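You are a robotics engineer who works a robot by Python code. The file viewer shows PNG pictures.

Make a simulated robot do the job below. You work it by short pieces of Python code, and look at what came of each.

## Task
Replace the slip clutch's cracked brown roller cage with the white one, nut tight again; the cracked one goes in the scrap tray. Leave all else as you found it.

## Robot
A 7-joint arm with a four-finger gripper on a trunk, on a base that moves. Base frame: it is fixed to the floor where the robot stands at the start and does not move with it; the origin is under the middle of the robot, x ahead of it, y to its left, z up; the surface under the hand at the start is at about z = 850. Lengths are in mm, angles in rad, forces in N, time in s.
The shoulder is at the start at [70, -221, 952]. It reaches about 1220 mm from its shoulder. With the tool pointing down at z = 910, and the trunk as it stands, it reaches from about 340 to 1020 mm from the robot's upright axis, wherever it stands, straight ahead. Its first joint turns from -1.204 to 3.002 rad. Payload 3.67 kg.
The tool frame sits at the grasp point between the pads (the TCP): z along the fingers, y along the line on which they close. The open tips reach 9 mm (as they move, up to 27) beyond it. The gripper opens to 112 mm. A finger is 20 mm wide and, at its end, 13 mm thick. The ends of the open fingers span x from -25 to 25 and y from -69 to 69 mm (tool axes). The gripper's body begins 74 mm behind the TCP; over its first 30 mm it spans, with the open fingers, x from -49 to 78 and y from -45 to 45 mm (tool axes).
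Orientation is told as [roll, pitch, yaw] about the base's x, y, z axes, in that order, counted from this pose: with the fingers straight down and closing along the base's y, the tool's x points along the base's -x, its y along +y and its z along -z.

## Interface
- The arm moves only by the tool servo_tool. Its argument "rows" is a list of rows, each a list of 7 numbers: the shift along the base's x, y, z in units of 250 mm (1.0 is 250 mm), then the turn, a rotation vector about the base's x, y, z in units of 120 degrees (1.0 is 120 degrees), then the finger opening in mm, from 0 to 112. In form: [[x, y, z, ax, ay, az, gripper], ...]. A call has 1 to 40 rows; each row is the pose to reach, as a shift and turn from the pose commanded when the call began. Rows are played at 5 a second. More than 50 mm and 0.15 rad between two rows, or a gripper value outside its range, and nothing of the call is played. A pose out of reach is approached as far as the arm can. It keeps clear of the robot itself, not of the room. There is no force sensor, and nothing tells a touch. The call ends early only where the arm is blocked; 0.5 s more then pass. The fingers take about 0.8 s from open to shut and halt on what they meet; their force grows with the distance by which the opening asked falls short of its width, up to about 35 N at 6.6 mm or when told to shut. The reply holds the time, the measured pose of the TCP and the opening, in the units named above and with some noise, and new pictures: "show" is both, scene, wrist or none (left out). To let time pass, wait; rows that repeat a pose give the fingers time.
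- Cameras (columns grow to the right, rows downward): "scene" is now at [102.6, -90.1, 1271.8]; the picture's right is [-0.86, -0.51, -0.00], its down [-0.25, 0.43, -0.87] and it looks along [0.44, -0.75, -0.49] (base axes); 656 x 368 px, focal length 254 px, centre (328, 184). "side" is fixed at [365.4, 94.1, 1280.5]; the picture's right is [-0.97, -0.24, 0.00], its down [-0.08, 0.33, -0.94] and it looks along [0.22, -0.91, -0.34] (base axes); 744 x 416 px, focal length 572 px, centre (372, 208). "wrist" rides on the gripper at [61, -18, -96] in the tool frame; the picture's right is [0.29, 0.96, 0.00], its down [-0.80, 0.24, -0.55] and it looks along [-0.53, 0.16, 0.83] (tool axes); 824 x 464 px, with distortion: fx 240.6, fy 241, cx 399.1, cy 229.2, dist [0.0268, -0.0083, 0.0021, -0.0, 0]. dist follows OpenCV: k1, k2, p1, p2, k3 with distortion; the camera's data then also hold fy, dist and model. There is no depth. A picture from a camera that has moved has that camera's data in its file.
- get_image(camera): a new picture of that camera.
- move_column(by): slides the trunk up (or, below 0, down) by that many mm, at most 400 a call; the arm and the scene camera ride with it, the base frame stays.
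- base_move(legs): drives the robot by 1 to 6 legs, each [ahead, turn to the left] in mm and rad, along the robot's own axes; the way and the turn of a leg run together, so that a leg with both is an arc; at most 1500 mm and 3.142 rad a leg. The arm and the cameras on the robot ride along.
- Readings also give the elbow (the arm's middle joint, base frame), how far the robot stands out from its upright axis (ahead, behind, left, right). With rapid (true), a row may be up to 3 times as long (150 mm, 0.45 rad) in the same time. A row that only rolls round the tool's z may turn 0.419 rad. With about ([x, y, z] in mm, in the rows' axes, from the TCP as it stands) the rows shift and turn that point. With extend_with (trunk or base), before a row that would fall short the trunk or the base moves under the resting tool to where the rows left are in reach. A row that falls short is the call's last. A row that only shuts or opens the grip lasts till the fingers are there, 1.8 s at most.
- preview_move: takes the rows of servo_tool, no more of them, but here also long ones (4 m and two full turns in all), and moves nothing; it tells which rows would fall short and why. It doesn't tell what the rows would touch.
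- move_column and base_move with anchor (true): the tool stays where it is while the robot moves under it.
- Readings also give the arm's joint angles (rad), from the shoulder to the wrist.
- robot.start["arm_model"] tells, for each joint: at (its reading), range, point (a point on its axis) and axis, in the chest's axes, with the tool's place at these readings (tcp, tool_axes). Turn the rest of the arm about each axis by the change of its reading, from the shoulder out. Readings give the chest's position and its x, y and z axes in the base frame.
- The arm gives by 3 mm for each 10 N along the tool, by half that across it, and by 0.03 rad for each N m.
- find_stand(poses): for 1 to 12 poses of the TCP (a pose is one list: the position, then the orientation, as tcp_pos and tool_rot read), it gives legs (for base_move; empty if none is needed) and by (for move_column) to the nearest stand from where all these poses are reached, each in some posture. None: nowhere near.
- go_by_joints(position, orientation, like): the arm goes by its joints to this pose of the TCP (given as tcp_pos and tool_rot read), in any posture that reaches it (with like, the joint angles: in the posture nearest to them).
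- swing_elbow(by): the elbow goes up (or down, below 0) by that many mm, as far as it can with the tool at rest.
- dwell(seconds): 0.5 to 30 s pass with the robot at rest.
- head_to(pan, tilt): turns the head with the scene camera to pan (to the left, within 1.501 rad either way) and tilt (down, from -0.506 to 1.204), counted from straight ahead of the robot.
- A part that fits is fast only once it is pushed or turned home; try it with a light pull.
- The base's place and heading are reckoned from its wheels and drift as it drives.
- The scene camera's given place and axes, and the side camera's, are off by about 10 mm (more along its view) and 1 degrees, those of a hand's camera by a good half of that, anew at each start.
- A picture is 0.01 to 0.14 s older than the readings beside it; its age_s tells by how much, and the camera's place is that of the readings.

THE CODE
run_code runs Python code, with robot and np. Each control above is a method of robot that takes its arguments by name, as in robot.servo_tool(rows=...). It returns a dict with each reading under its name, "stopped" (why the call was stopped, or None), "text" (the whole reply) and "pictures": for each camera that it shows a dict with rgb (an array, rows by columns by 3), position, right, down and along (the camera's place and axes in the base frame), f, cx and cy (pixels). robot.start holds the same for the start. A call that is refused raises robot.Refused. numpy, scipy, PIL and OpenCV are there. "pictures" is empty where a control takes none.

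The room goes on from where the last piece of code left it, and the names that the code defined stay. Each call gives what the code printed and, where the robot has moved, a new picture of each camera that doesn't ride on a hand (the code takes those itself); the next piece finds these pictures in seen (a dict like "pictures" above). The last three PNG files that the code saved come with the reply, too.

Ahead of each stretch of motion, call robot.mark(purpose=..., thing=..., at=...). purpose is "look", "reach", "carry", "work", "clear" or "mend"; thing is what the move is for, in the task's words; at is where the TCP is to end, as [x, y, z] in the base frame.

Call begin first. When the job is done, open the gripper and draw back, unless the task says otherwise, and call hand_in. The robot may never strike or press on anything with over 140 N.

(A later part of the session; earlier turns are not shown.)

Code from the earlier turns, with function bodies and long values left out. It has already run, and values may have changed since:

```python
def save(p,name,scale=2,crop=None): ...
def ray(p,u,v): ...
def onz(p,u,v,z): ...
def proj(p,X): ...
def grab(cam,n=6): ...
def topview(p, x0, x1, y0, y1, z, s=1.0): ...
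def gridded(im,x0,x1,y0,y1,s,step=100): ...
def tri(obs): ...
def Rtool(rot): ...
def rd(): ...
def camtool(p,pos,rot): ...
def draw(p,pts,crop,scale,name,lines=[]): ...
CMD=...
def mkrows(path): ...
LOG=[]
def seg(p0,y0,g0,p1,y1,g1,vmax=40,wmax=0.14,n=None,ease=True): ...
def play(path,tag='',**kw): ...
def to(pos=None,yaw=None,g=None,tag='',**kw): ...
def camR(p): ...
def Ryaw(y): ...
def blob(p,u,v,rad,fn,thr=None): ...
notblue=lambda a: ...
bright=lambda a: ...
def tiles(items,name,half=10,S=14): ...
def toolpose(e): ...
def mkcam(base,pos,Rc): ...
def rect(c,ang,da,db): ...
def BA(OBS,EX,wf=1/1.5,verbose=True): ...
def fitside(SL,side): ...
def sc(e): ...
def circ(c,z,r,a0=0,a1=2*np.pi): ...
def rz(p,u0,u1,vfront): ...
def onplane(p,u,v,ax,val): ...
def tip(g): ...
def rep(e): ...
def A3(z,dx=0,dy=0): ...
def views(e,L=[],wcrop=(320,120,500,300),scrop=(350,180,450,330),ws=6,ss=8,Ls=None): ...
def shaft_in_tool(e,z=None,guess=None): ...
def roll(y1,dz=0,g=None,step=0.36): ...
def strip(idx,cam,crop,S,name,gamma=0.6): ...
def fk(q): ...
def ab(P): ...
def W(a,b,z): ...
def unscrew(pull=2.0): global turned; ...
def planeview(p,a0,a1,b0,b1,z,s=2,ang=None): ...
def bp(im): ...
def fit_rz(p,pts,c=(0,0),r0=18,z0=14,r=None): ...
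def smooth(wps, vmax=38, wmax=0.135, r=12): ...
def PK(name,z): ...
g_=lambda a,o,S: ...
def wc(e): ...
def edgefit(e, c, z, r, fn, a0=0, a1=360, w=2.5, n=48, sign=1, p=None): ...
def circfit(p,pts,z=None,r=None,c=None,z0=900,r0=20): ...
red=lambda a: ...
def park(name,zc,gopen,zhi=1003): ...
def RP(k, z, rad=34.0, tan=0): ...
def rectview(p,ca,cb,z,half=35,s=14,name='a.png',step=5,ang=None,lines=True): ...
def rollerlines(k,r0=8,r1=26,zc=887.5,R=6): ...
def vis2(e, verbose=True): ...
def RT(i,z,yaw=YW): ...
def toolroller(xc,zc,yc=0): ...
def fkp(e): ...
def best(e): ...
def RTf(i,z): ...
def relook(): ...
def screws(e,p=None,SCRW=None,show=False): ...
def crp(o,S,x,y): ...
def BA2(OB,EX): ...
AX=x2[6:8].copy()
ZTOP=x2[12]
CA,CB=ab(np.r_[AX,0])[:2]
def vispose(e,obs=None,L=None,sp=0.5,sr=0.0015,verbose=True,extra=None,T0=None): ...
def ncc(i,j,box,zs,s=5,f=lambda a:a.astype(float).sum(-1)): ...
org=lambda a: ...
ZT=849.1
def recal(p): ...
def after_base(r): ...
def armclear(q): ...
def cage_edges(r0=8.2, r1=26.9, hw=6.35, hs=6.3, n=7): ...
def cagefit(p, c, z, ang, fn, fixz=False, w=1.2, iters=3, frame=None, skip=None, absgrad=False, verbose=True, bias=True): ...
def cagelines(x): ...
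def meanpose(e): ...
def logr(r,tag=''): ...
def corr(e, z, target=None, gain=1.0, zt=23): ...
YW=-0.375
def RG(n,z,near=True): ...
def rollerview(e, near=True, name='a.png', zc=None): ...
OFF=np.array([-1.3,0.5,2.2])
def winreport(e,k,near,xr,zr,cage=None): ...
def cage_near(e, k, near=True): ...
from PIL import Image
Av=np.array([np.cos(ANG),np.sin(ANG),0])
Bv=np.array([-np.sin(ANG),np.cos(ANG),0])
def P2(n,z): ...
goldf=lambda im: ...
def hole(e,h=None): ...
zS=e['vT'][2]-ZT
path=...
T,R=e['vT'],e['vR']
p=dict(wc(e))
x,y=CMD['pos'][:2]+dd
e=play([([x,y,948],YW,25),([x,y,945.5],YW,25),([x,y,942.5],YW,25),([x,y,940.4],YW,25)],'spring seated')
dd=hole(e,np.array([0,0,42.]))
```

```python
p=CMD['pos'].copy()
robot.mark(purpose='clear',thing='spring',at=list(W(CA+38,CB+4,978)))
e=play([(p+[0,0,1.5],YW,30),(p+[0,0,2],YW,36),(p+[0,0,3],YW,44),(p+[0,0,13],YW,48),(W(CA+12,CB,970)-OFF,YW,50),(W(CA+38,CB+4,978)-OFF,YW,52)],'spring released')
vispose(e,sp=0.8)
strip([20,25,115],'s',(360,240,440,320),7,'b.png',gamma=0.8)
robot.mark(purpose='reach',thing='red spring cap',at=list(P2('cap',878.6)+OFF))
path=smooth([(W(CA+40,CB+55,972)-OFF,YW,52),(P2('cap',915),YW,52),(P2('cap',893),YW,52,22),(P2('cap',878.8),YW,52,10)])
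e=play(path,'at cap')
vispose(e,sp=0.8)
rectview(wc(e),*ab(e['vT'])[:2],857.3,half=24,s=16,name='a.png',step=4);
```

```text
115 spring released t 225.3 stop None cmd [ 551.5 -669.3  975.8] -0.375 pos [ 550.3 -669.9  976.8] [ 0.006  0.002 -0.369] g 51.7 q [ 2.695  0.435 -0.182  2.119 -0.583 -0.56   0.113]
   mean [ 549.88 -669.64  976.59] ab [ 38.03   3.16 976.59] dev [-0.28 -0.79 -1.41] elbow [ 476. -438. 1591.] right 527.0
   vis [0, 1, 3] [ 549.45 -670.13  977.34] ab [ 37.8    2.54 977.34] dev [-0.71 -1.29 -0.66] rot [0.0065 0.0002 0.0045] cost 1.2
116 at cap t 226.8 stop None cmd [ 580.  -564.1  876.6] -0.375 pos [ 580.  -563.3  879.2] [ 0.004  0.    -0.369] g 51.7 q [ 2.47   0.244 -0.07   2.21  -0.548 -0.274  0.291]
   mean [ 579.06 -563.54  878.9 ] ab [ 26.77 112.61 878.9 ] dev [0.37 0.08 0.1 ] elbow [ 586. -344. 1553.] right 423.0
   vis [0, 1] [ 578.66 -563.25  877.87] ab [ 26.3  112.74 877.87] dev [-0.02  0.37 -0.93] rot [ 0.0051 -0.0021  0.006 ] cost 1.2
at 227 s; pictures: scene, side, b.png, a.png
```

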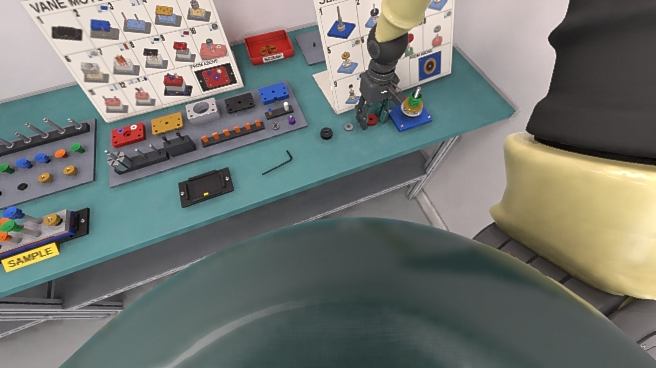

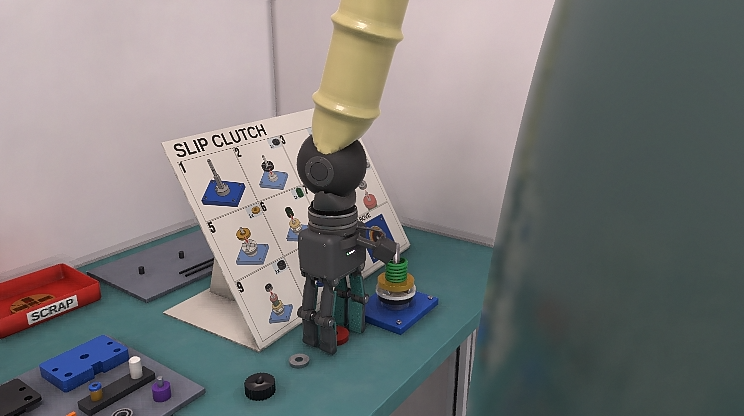

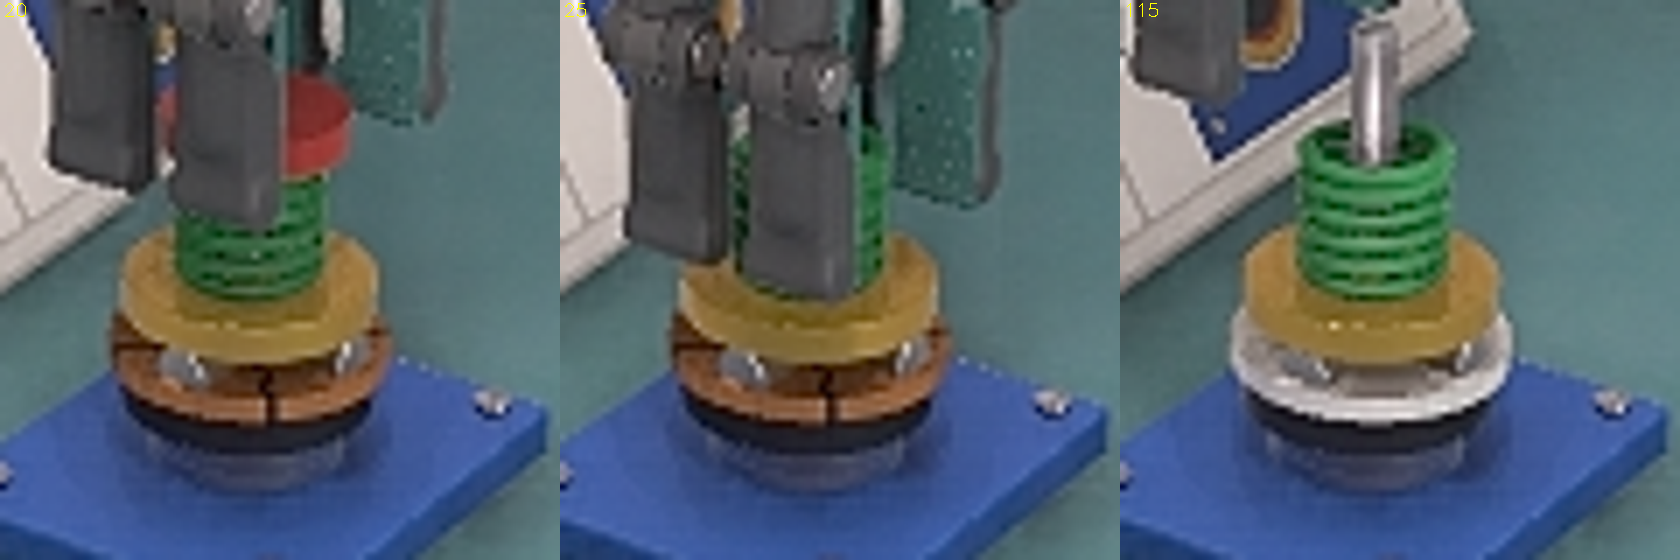

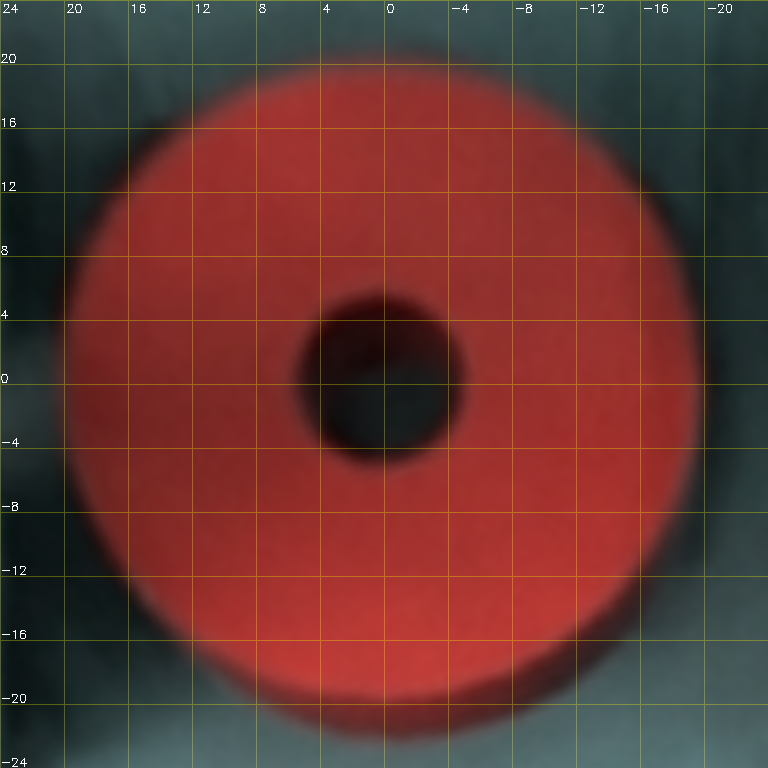

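```python
gc=float(LOG[21]['gc']); print(gc, LOG[16]['gc'], LOG[5]['gc'])
p=CMD['pos']+0.2*Av+0.1*Bv+[0,0,0.1]
e=play([(p,YW,46),(p,YW,41),(p,YW,32),(p,YW,gc),(p,YW,gc)],'grip cap')
vispose(e,sp=0.8); zC=e['vT'][2]-ZT; print('cap bottom below TCP',zC)
assert 35<e['g']<40
robot.mark(purpose='carry',thing='red spring cap onto the shaft',at=[AX[0],AX[1],961.3])
path=smooth([(p+[0,0,14],YW,gc,14),(W(CA+24,CB+102,950)-OFF,YW,gc),(W(CA+12,CB+56,997)-OFF,YW,gc),(A3(998,1.5,8),YW,gc,30),(A3(991,0.6,0.3),YW,gc,8)])
e=play(path,'cap over shaft')
vispose(e,sp=0.8)
T,R=e['vT'],e['vR']
p=dict(wc(e)); p['rgb']=np.clip((p['rgb']/255.)**0.7*255,0,255).astype(np.uint8)
Image.fromarray(np.hstack([rectview(p,CA,CB,T[2]-zC+8.2,half=24,s=16,name=None,step=4),rectview(p,CA,CB,T[2]-zC,half=12,s=32,name=None,step=2)])).save('a.png')
redf=lambda im: im[...,0]-im[...,1]
pts=edgefit(e,T[:2],T[2]-zC+8.2,20,redf,a0=110,a1=250,n=40); print('rim',circfit(wc(e),pts,z=T[2]-zC+8.2), AX)
pts=edgefit(e,T[:2],T[2]-zC+8.2,5.3,redf,a0=0,a1=360,n=40,sign=-1,w=2); print('hole',circfit(wc(e),pts,z=T[2]-zC+8.2), AX)
strip([22,117,118],'w',(350,150,460,260),5,'b.png',gamma=0.7)
```

```text
0.0 0 0
117 grip cap t 228.8 stop None cmd [ 580.2 -564.1  876.7] -0.375 pos [ 579.1 -562.9  877.6] [ 0.006  0.    -0.369] g 36.8 q [ 2.47   0.248 -0.07   2.208 -0.548 -0.279  0.29 ]
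   mean [ 578.84 -563.32  878.59] ab [ 26.49 112.74 878.59] dev [-0.07  0.28 -0.31] elbow [ 584. -346. 1554.] right 425.0
   vis [0, 1] [ 578.88 -564.22  878.44] ab [ 26.85 111.92 878.44] dev [-0.03 -0.62 -0.46] rot [ 0.0056 -0.0016  0.0056] cost 0.7
cap bottom below TCP 29.339635388583474
118 cap over shaft t 230.9 stop None cmd [ 515.2 -659.   988.8] -0.375 pos [ 515.  -655.8  990.4] [ 0.007  0.002 -0.368] g 36.8 q [ 2.777  0.44  -0.23   2.199 -0.609 -0.553  0.117]
   mean [ 513.79 -656.47  990.49] ab [ -0.38   2.35 990.49] dev [-0.11  2.03 -0.51] elbow [ 441. -442. 1607.] right 533.0
   vis [0, 3] [ 513.59 -657.34  990.94] ab [ -0.25   1.46 990.94] dev [-0.3   1.16 -0.06] rot [ 0.0065 -0.0014  0.0062] cost 1.0
rim (array([ 512.78, -657.1 ]), 969.8, 19.92, 0.13) [ 513.29274971 -658.79771229]
hole (array([ 513.48, -657.23]), 969.8, 5.23, 0.08) [ 513.29274971 -658.79771229]
at 231 s; pictures: scene, side, a.png, b.png
```

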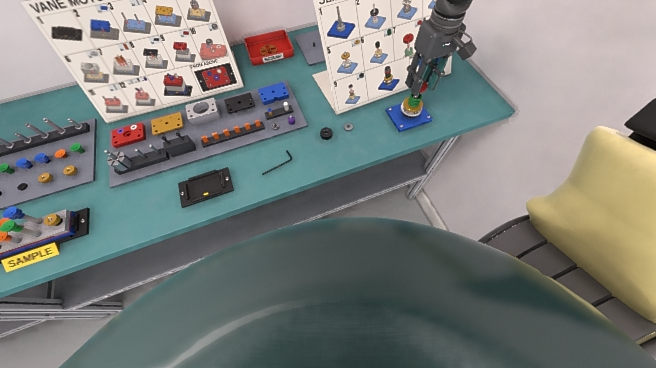

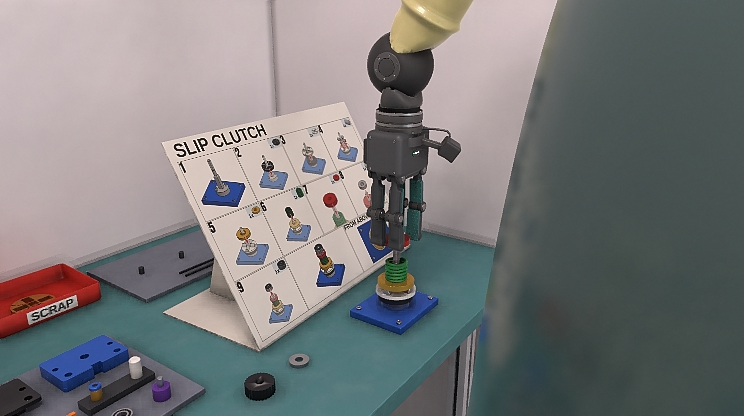

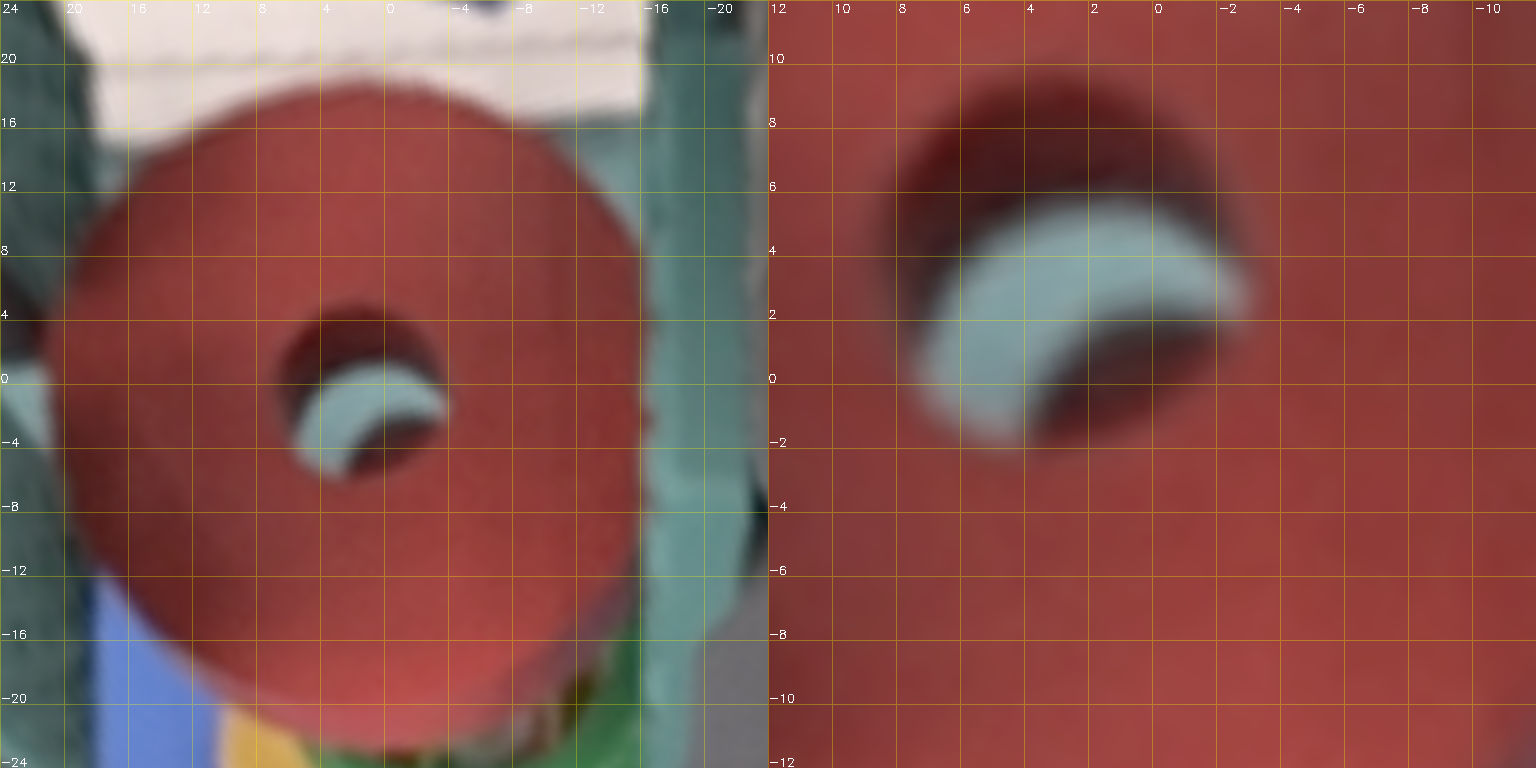

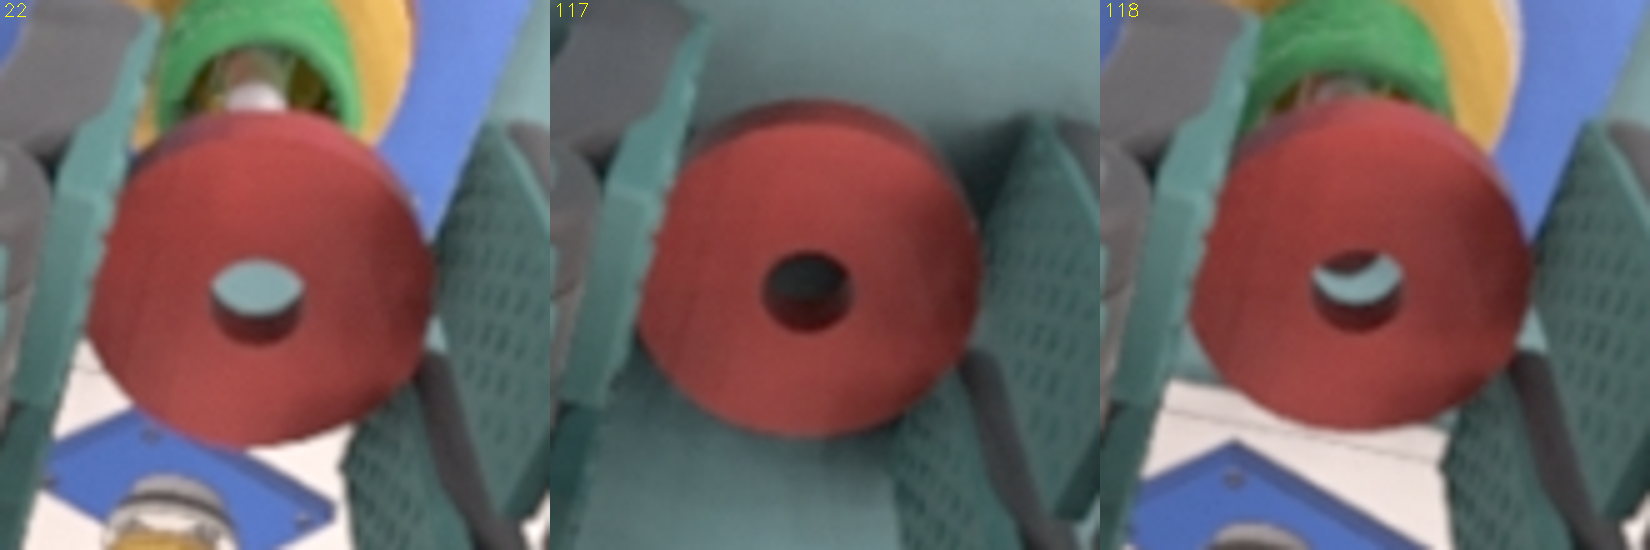

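```python
capT=R.T@(np.r_[513.45,-657.2,T[2]-zC+8.2]-T)+[0,0,4]; print(capT)
dd=hole(e,capT)
x,y=CMD['pos'][:2]+dd
e=play([([x,y,988.5],YW,0),([x,y,987.3],YW,0),([x,y,985],YW,0),([x,y,981.5],YW,0)],'cap started')
vispose(e,sp=0.8); dd=hole(e,capT)
strip([118,119],'w',(350,150,460,260),6,'b.png',gamma=0.7)
```

```text
[ 0.1582291  -0.05810919 25.13988793]
   hole - axis xy [0.16 1.62] z 965.8
119 cap started t 232.1 stop None cmd [ 515.  -660.6  981.5] -0.375 pos [ 514.8 -658.3  984. ] [ 0.007  0.002 -0.368] g 36.8 q [ 2.763  0.442 -0.234  2.196 -0.613 -0.543  0.115]
   mean [ 513.5  -658.61  984.42] ab [  0.12   0.24 984.42] dev [-0.23  1.51  0.72] elbow [ 445. -442. 1602.] right 534.0
   vis [0, 3] [ 513.31 -659.51  984.67] ab [  0.28  -0.66 984.67] dev [-0.42  0.61  0.97] rot [ 0.0072 -0.0007  0.0063] cost 0.9
   hole - axis xy [-0.13 -0.53] z 959.53
at 232 s; pictures: scene, side, b.png
```

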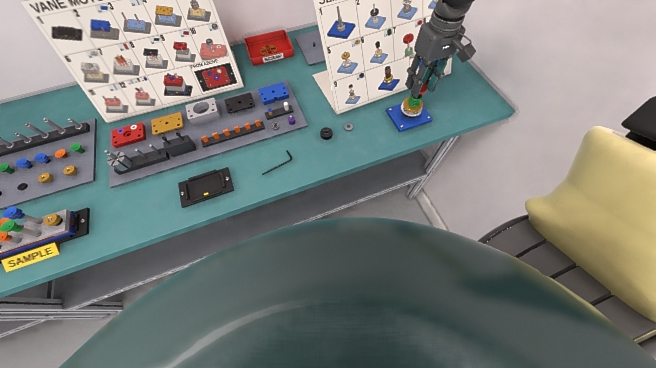

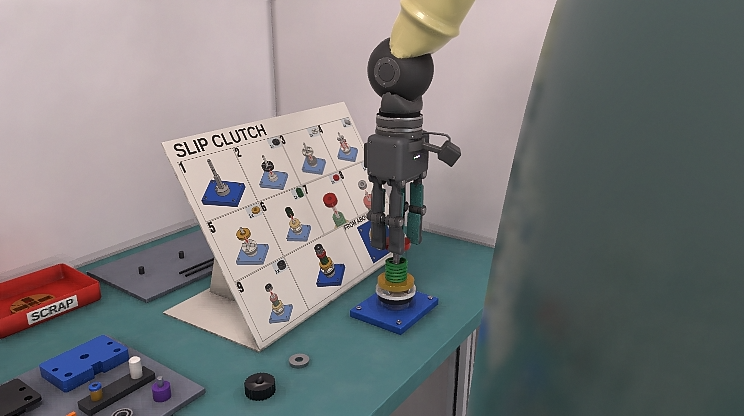

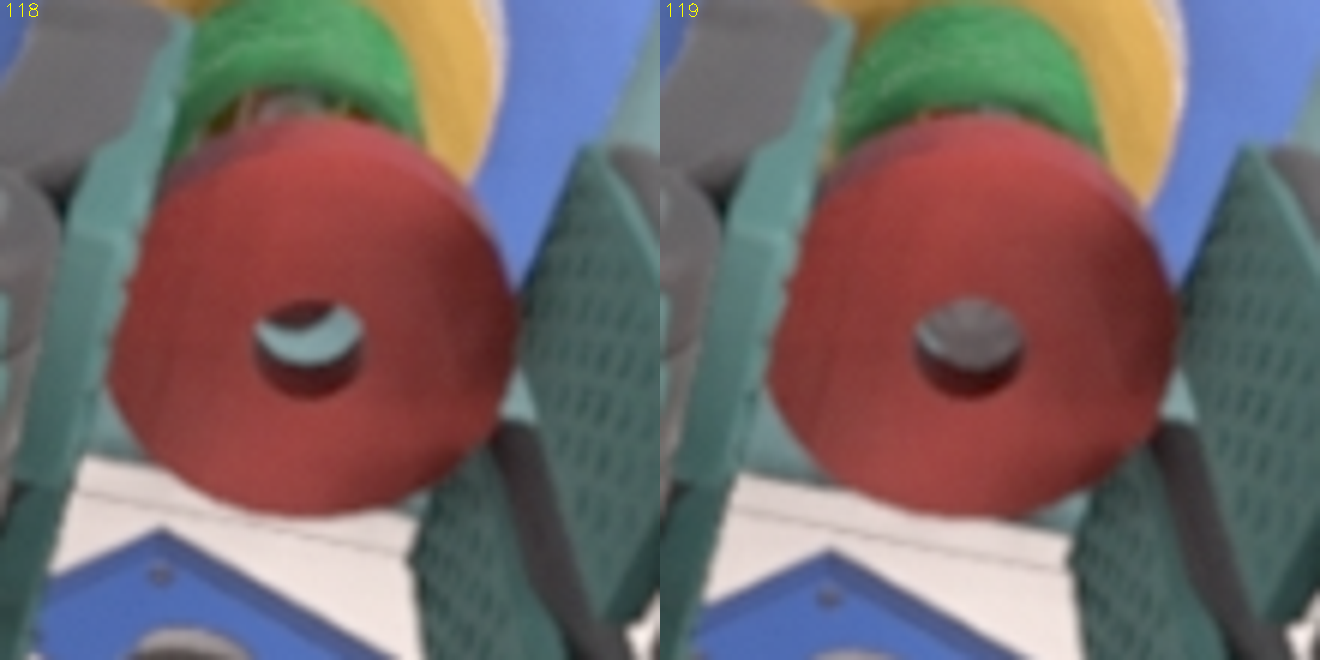

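```python
x,y=514.9,-660.1
e=play([([x,y,978],YW,0),([x-.1,y+.1,972],YW,0),([x-.2,y+.2,965],YW,0),([x-.2,y+.3,960],YW,0),([x-.2,y+.3,957.8],YW,0)],'cap seated')
vispose(e,sp=0.8); dd=hole(e,capT)
strip([21,120],'w',(350,150,460,260),6,'a.png',gamma=0.7)
strip([21,120],'s',(360,230,440,310),9,'b.png',gamma=0.8)
```

```text
120 cap seated t 233.3 stop None cmd [ 514.7 -659.8  957.8] -0.375 pos [ 513.9 -657.9  962.2] [ 0.007  0.001 -0.368] g 36.8 q [ 2.717  0.438 -0.237  2.199 -0.621 -0.49   0.122]
   mean [ 513.02 -658.69  962.3 ] ab [ -0.29   0.   962.3 ] dev [-0.38  0.61  2.3 ] elbow [ 463. -443. 1592.] right 532.0
   vis [0, 3] [ 512.7  -658.88  962.58] ab [ -0.52  -0.29 962.58] dev [-0.7   0.42  2.58] rot [ 0.0068 -0.0018  0.0058] cost 0.2
   hole - axis xy [-0.71  0.09] z 937.44
at 233 s; pictures: scene, side, a.png, b.png
```

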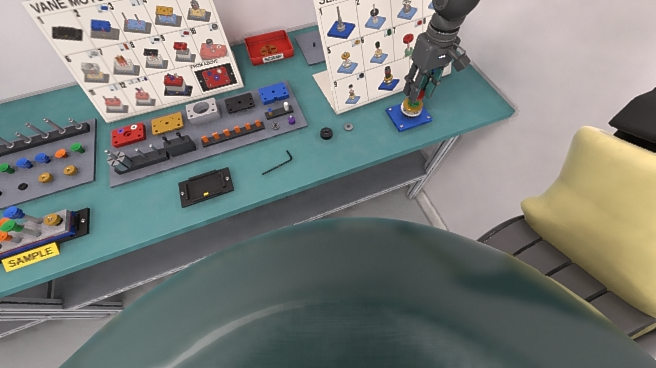

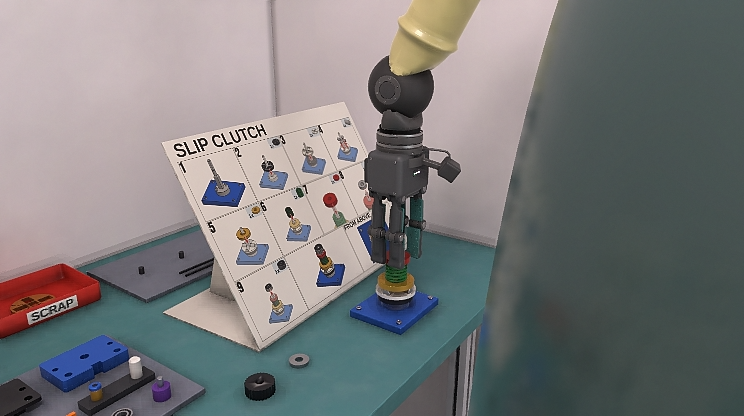

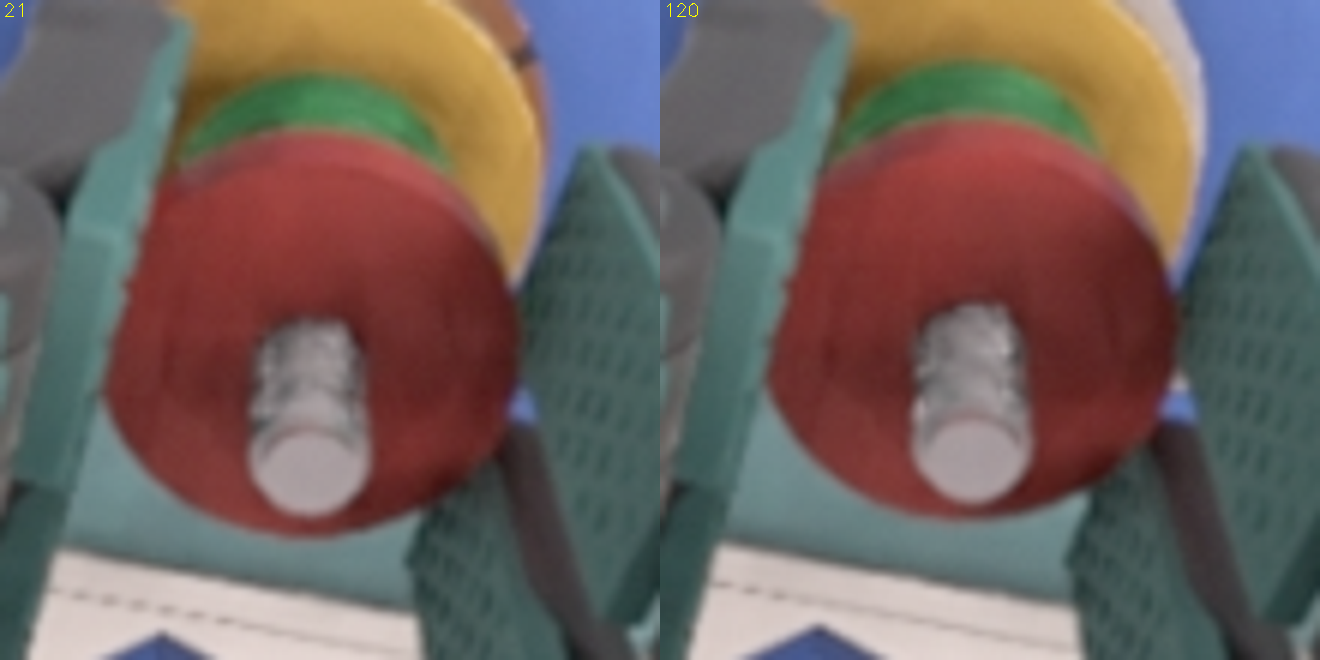

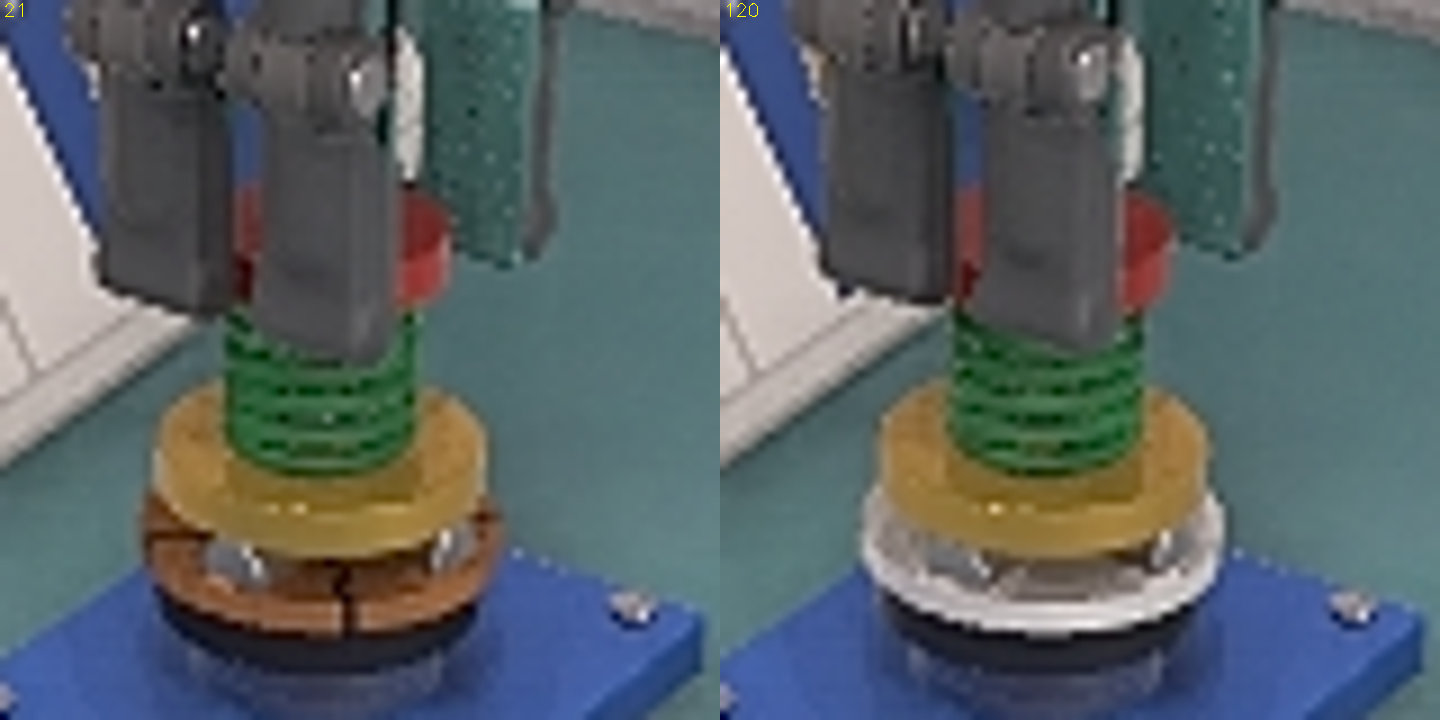

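```python
p=CMD['pos'].copy()
robot.mark(purpose='clear',thing='red spring cap',at=list(W(CA+6,CB+2,994)))
e=play([(p+[0,0,1.5],YW,37),(p+[0,0,2.2],YW,43),(p+[0,0,4],YW,50),(p+[0,0,16],YW,50),(W(CA+6,CB+2,994)-OFF,YW,46)],'cap released')
robot.mark(purpose='reach',thing='washer',at=list(P2('washer',878.4)+OFF))
path=smooth([(W(CA+14,CB+55,994)-OFF,YW,42),(W(CA+25,CB+160,930)-OFF,YW,36),(P2('washer',905),YW,36,30),(P2('washer',890),YW,36,16),(P2('washer',878.5),YW,36,10)])
e=play(path,'at washer')
vispose(e,sp=0.8)
rectview(wc(e),*ab(e['vT'])[:2],854.1,half=20,s=20,name='a.png',step=4);
strip([14,122],'s',(360,230,440,320),8,'b.png',gamma=0.8)
```

```text
121 cap released t 234.9 stop None cmd [ 520.9 -659.6  991.8] -0.375 pos [ 519.7 -659.4  994.6] [ 0.009  0.002 -0.368] g 45.9 q [ 2.777  0.436 -0.225  2.185 -0.592 -0.565  0.105]
   mean [ 519.29 -659.16  994.95] ab [  5.72   1.84 994.95] dev [-0.32 -0.05  0.95] elbow [ 442. -440. 1605.] right 531.0
122 at washer t 237.1 stop None cmd [ 606.6 -497.9  876.3] -0.375 pos [ 607.9 -495.4  877.8] [ 0.007  0.004 -0.368] g 36.0 q [ 2.454  0.136  0.028  2.231 -0.482 -0.253  0.374]
   mean [ 606.16 -495.89  878.38] ab [ 27.52 185.49 878.38] dev [ 0.85  1.47 -0.12] elbow [ 599. -285. 1554.] right 358.0
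   vis [1] [ 605.4  -496.51  878.97] ab [ 27.04 184.63 878.97] dev [0.09 0.85 0.47] rot [0.008  0.0004 0.0062] cost 1.1
at 237 s; pictures: scene, side, a.png, b.png
```

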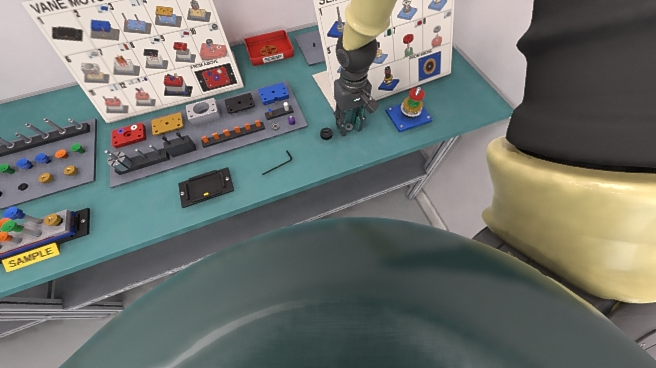

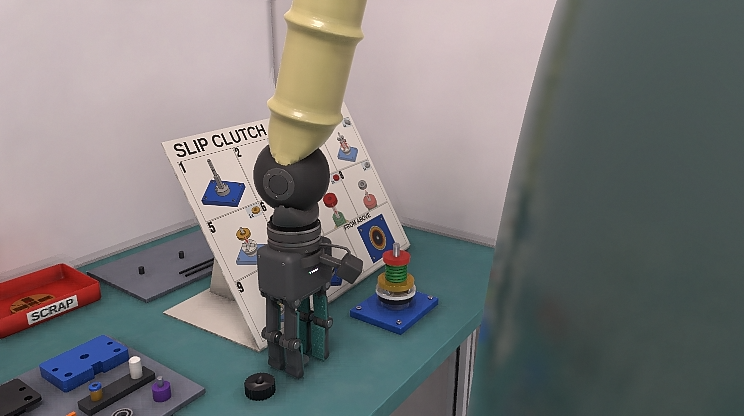

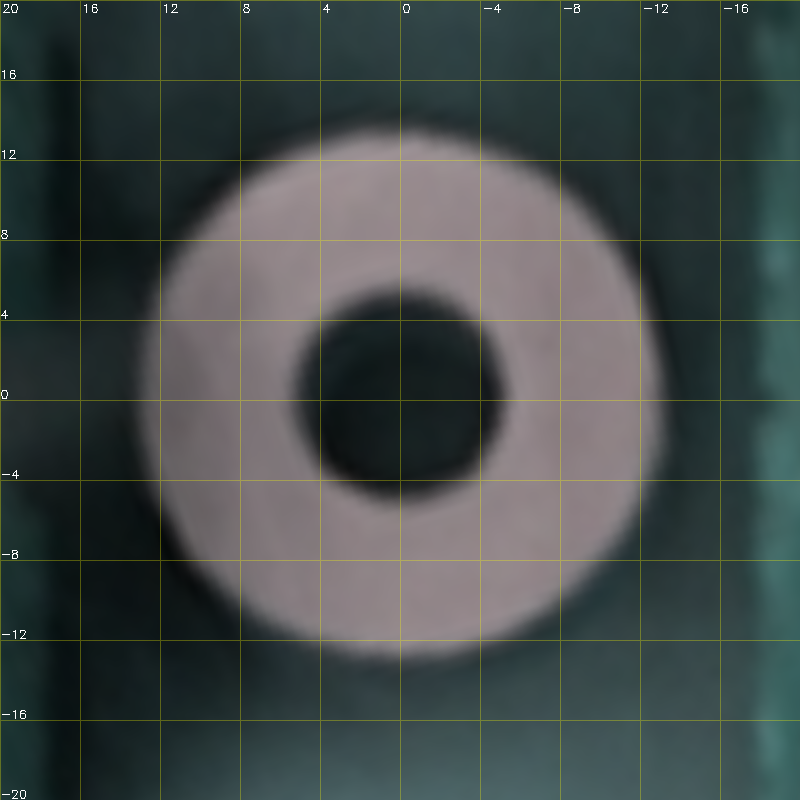

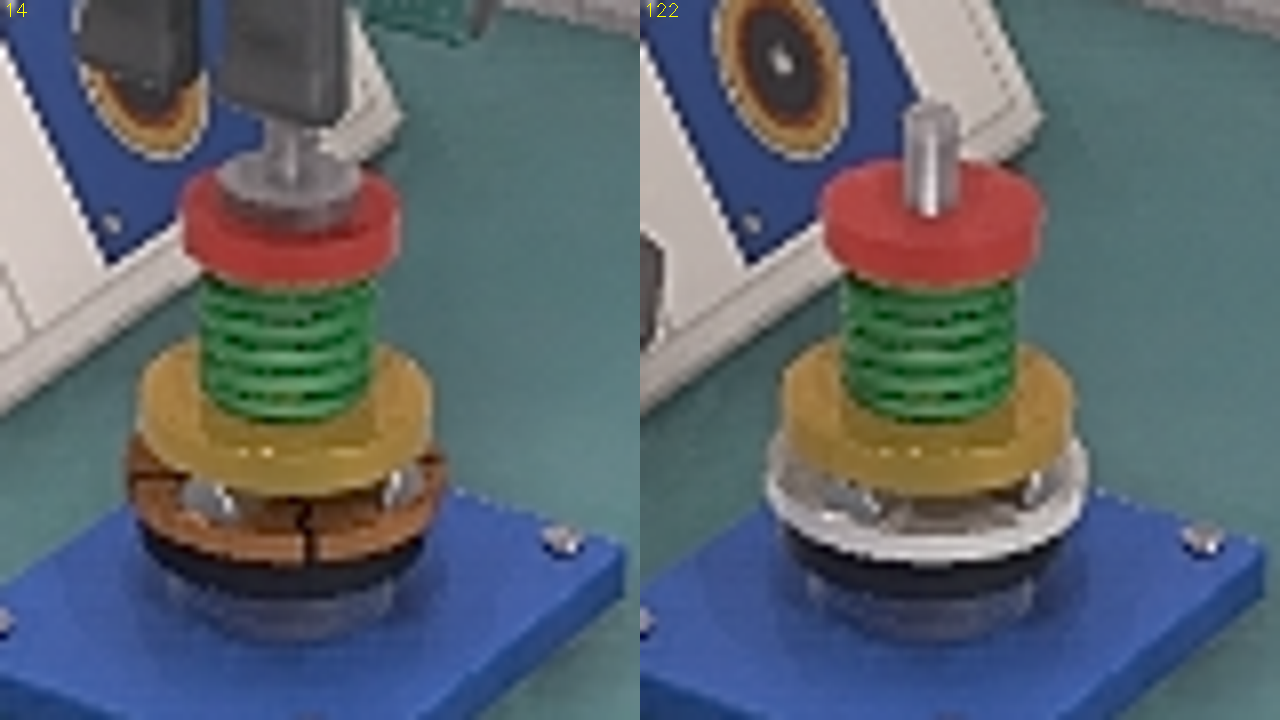

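```python
p=CMD['pos']+0.2*Av-0.2*Bv+[0,0,-0.3]
e=play([(p,YW,31),(p,YW,26),(p,YW,18),(p,YW,0),(p,YW,0)],'grip washer')
vispose(e,sp=0.8); zW=e['vT'][2]-ZT; print('washer bottom below TCP',zW)
assert 20<e['g']<25
robot.mark(purpose='carry',thing='washer onto the shaft',at=[AX[0],AX[1],969.8])
path=smooth([(p+[0,0,14],YW,0,14),(W(CA+24,CB+160,945)-OFF,YW,0),(W(CA+9,CB+56,997)-OFF,YW,0),(A3(998,1.5,8),YW,0,30),(A3(991,0.5,-0.6),YW,0,8)])
e=play(path,'washer over shaft')
vispose(e,sp=0.8)
T,R=e['vT'],e['vR']
p=dict(wc(e)); p['rgb']=np.clip((p['rgb']/255.)**0.7*255,0,255).astype(np.uint8)
Image.fromarray(np.hstack([rectview(p,CA,CB,T[2]-zW+5,half=16,s=24,name=None,step=2),rectview(p,CA,CB,ZTOP,half=16,s=24,name=None,step=2)])).save('a.png')
strip([17,123,124],'w',(360,160,450,250),6,'b.png',gamma=0.7)
```

```text
123 grip washer t 239.1 stop None cmd [ 606.7 -498.1  876. ] -0.375 pos [ 607.8 -495.6  877.4] [ 0.006 -0.003 -0.366] g 22.4 q [ 2.454  0.134  0.024  2.232 -0.482 -0.244  0.374]
   mean [ 606.19 -496.16  878.19] ab [ 27.64 185.25 878.19] dev [ 0.77  1.46 -0.01] elbow [ 599. -285. 1557.] right 356.0
   vis [1] [ 605.28 -496.56  878.49] ab [ 26.94 184.54 878.49] dev [-0.14  1.06  0.29] rot [ 0.006  -0.0048  0.0073] cost 0.9
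washer bottom below TCP 29.3917768864319
124 washer over shaft t 241.3 stop None cmd [ 515.1 -659.9  988.8] -0.375 pos [ 515.5 -658.4  991.1] [ 0.006 -0.003 -0.366] g 22.4 q [ 2.775  0.44  -0.234  2.194 -0.604 -0.55   0.108]
   mean [ 514.56 -659.33  990.88] ab [  1.37  -0.04 990.88] dev [ 0.77  0.06 -0.12] elbow [ 440. -443. 1604.] right 533.0
   vis [0, 2, 3] [ 514.28 -659.8   990.85] ab [  1.28  -0.57 990.85] dev [ 0.49 -0.4  -0.15] rot [ 0.0065 -0.0052  0.0063] cost 0.6
at 241 s; pictures: scene, side, a.png, b.png
```

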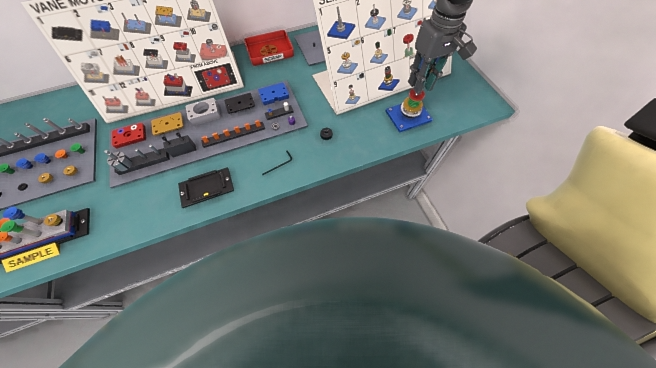

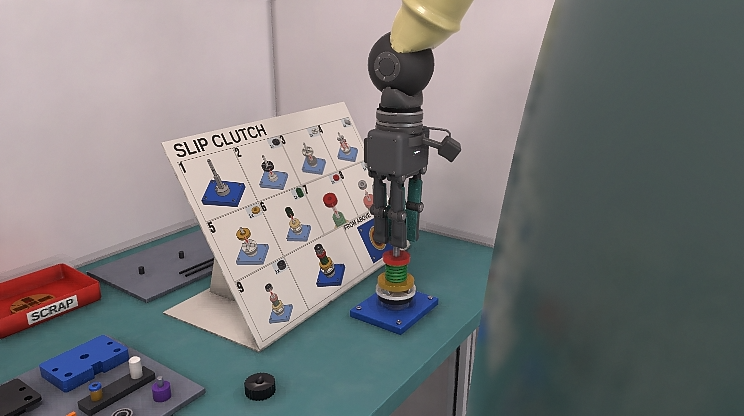

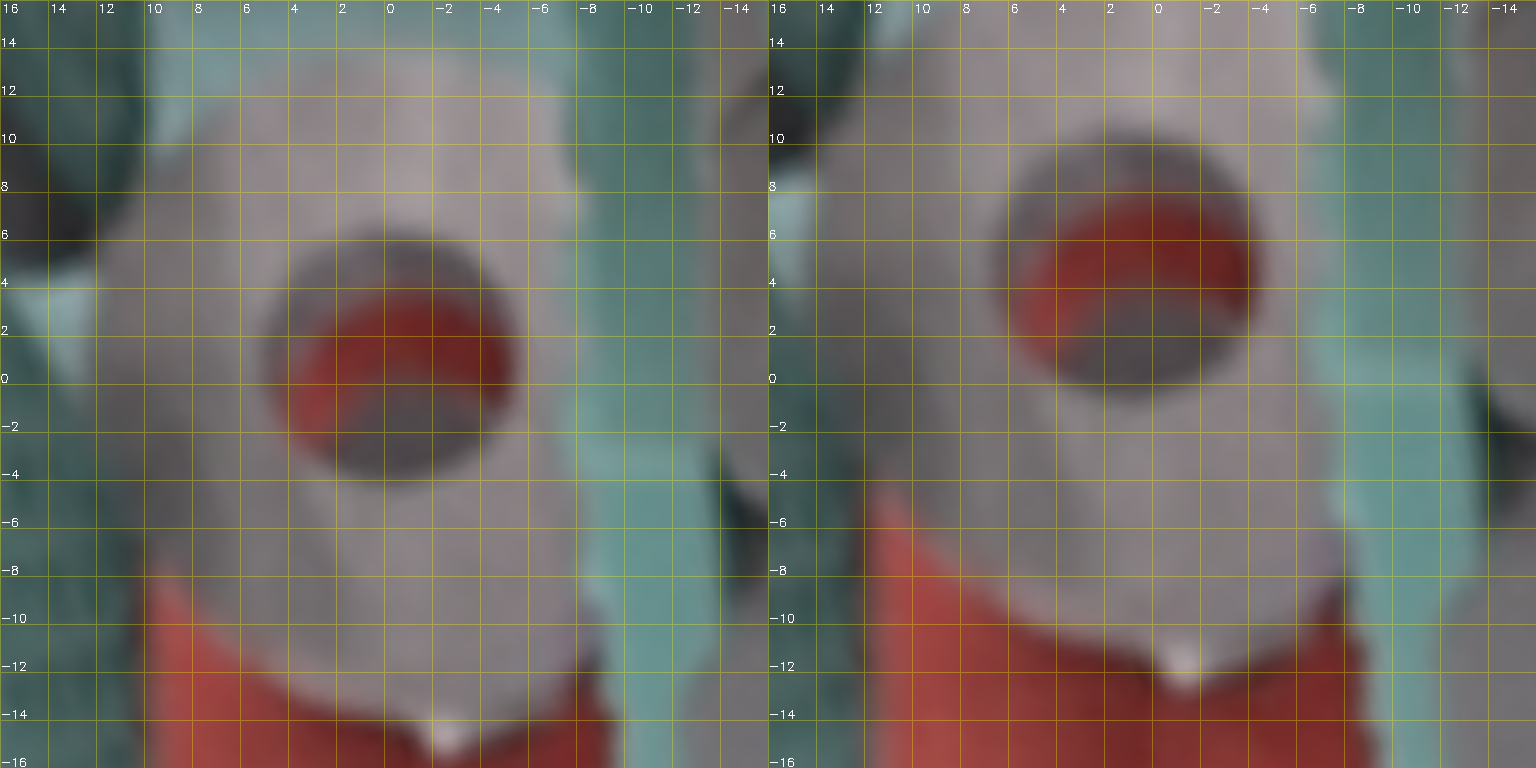

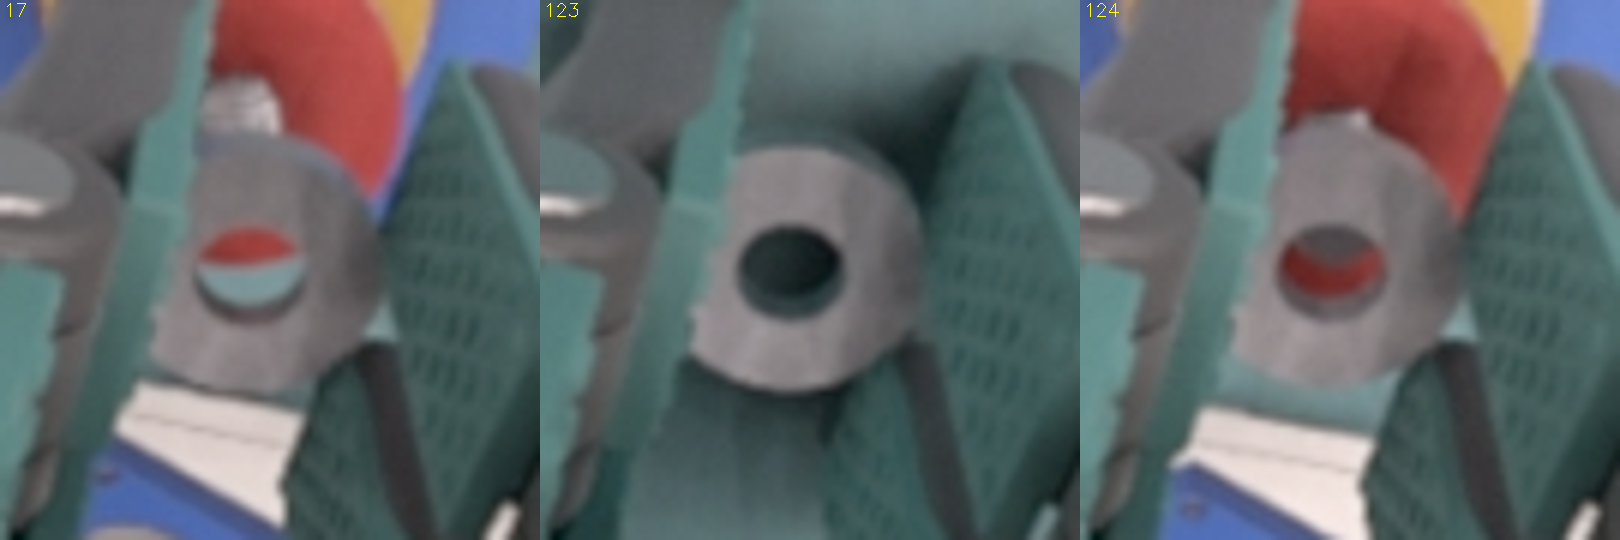

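```python
wT=R.T@(W(CA+1.0,CB-0.1,T[2]-zW+5)-T)+[0,0,2.5]; print(wT)
dd=hole(e,wT)
x,y=CMD['pos'][:2]+dd
e=play([([x,y,988.5],YW,0),([x,y,987.3],YW,0),([x,y,985],YW,0),([x,y,981.5],YW,0)],'washer started')
vispose(e,sp=0.8); dd=hole(e,wT)
strip([124,125],'w',(360,160,450,250),7,'b.png',gamma=0.7)
```

```text
[ 0.34337851  0.28001638 26.89399413]
   hole - axis xy [ 0.91 -0.44] z 963.96
125 washer started t 242.4 stop None cmd [ 514.2 -659.5  981.5] -0.375 pos [ 514.9 -657.6  983.7] [ 0.006 -0.003 -0.366] g 22.4 q [ 2.763  0.438 -0.237  2.199 -0.607 -0.532  0.112]
   mean [ 513.41 -658.01  983.91] ab [ -0.18   0.78 983.91] dev [0.53 0.95 0.21] elbow [ 445. -441. 1602.] right 532.0
   vis [0, 3] [ 513.07 -658.42  984.2 ] ab [ -0.34   0.27 984.2 ] dev [0.19 0.53 0.5 ] rot [ 0.0057 -0.0052  0.0067] cost 0.9
   hole - axis xy [-0.3   0.91] z 957.31
at 242 s; pictures: scene, side, b.png
```

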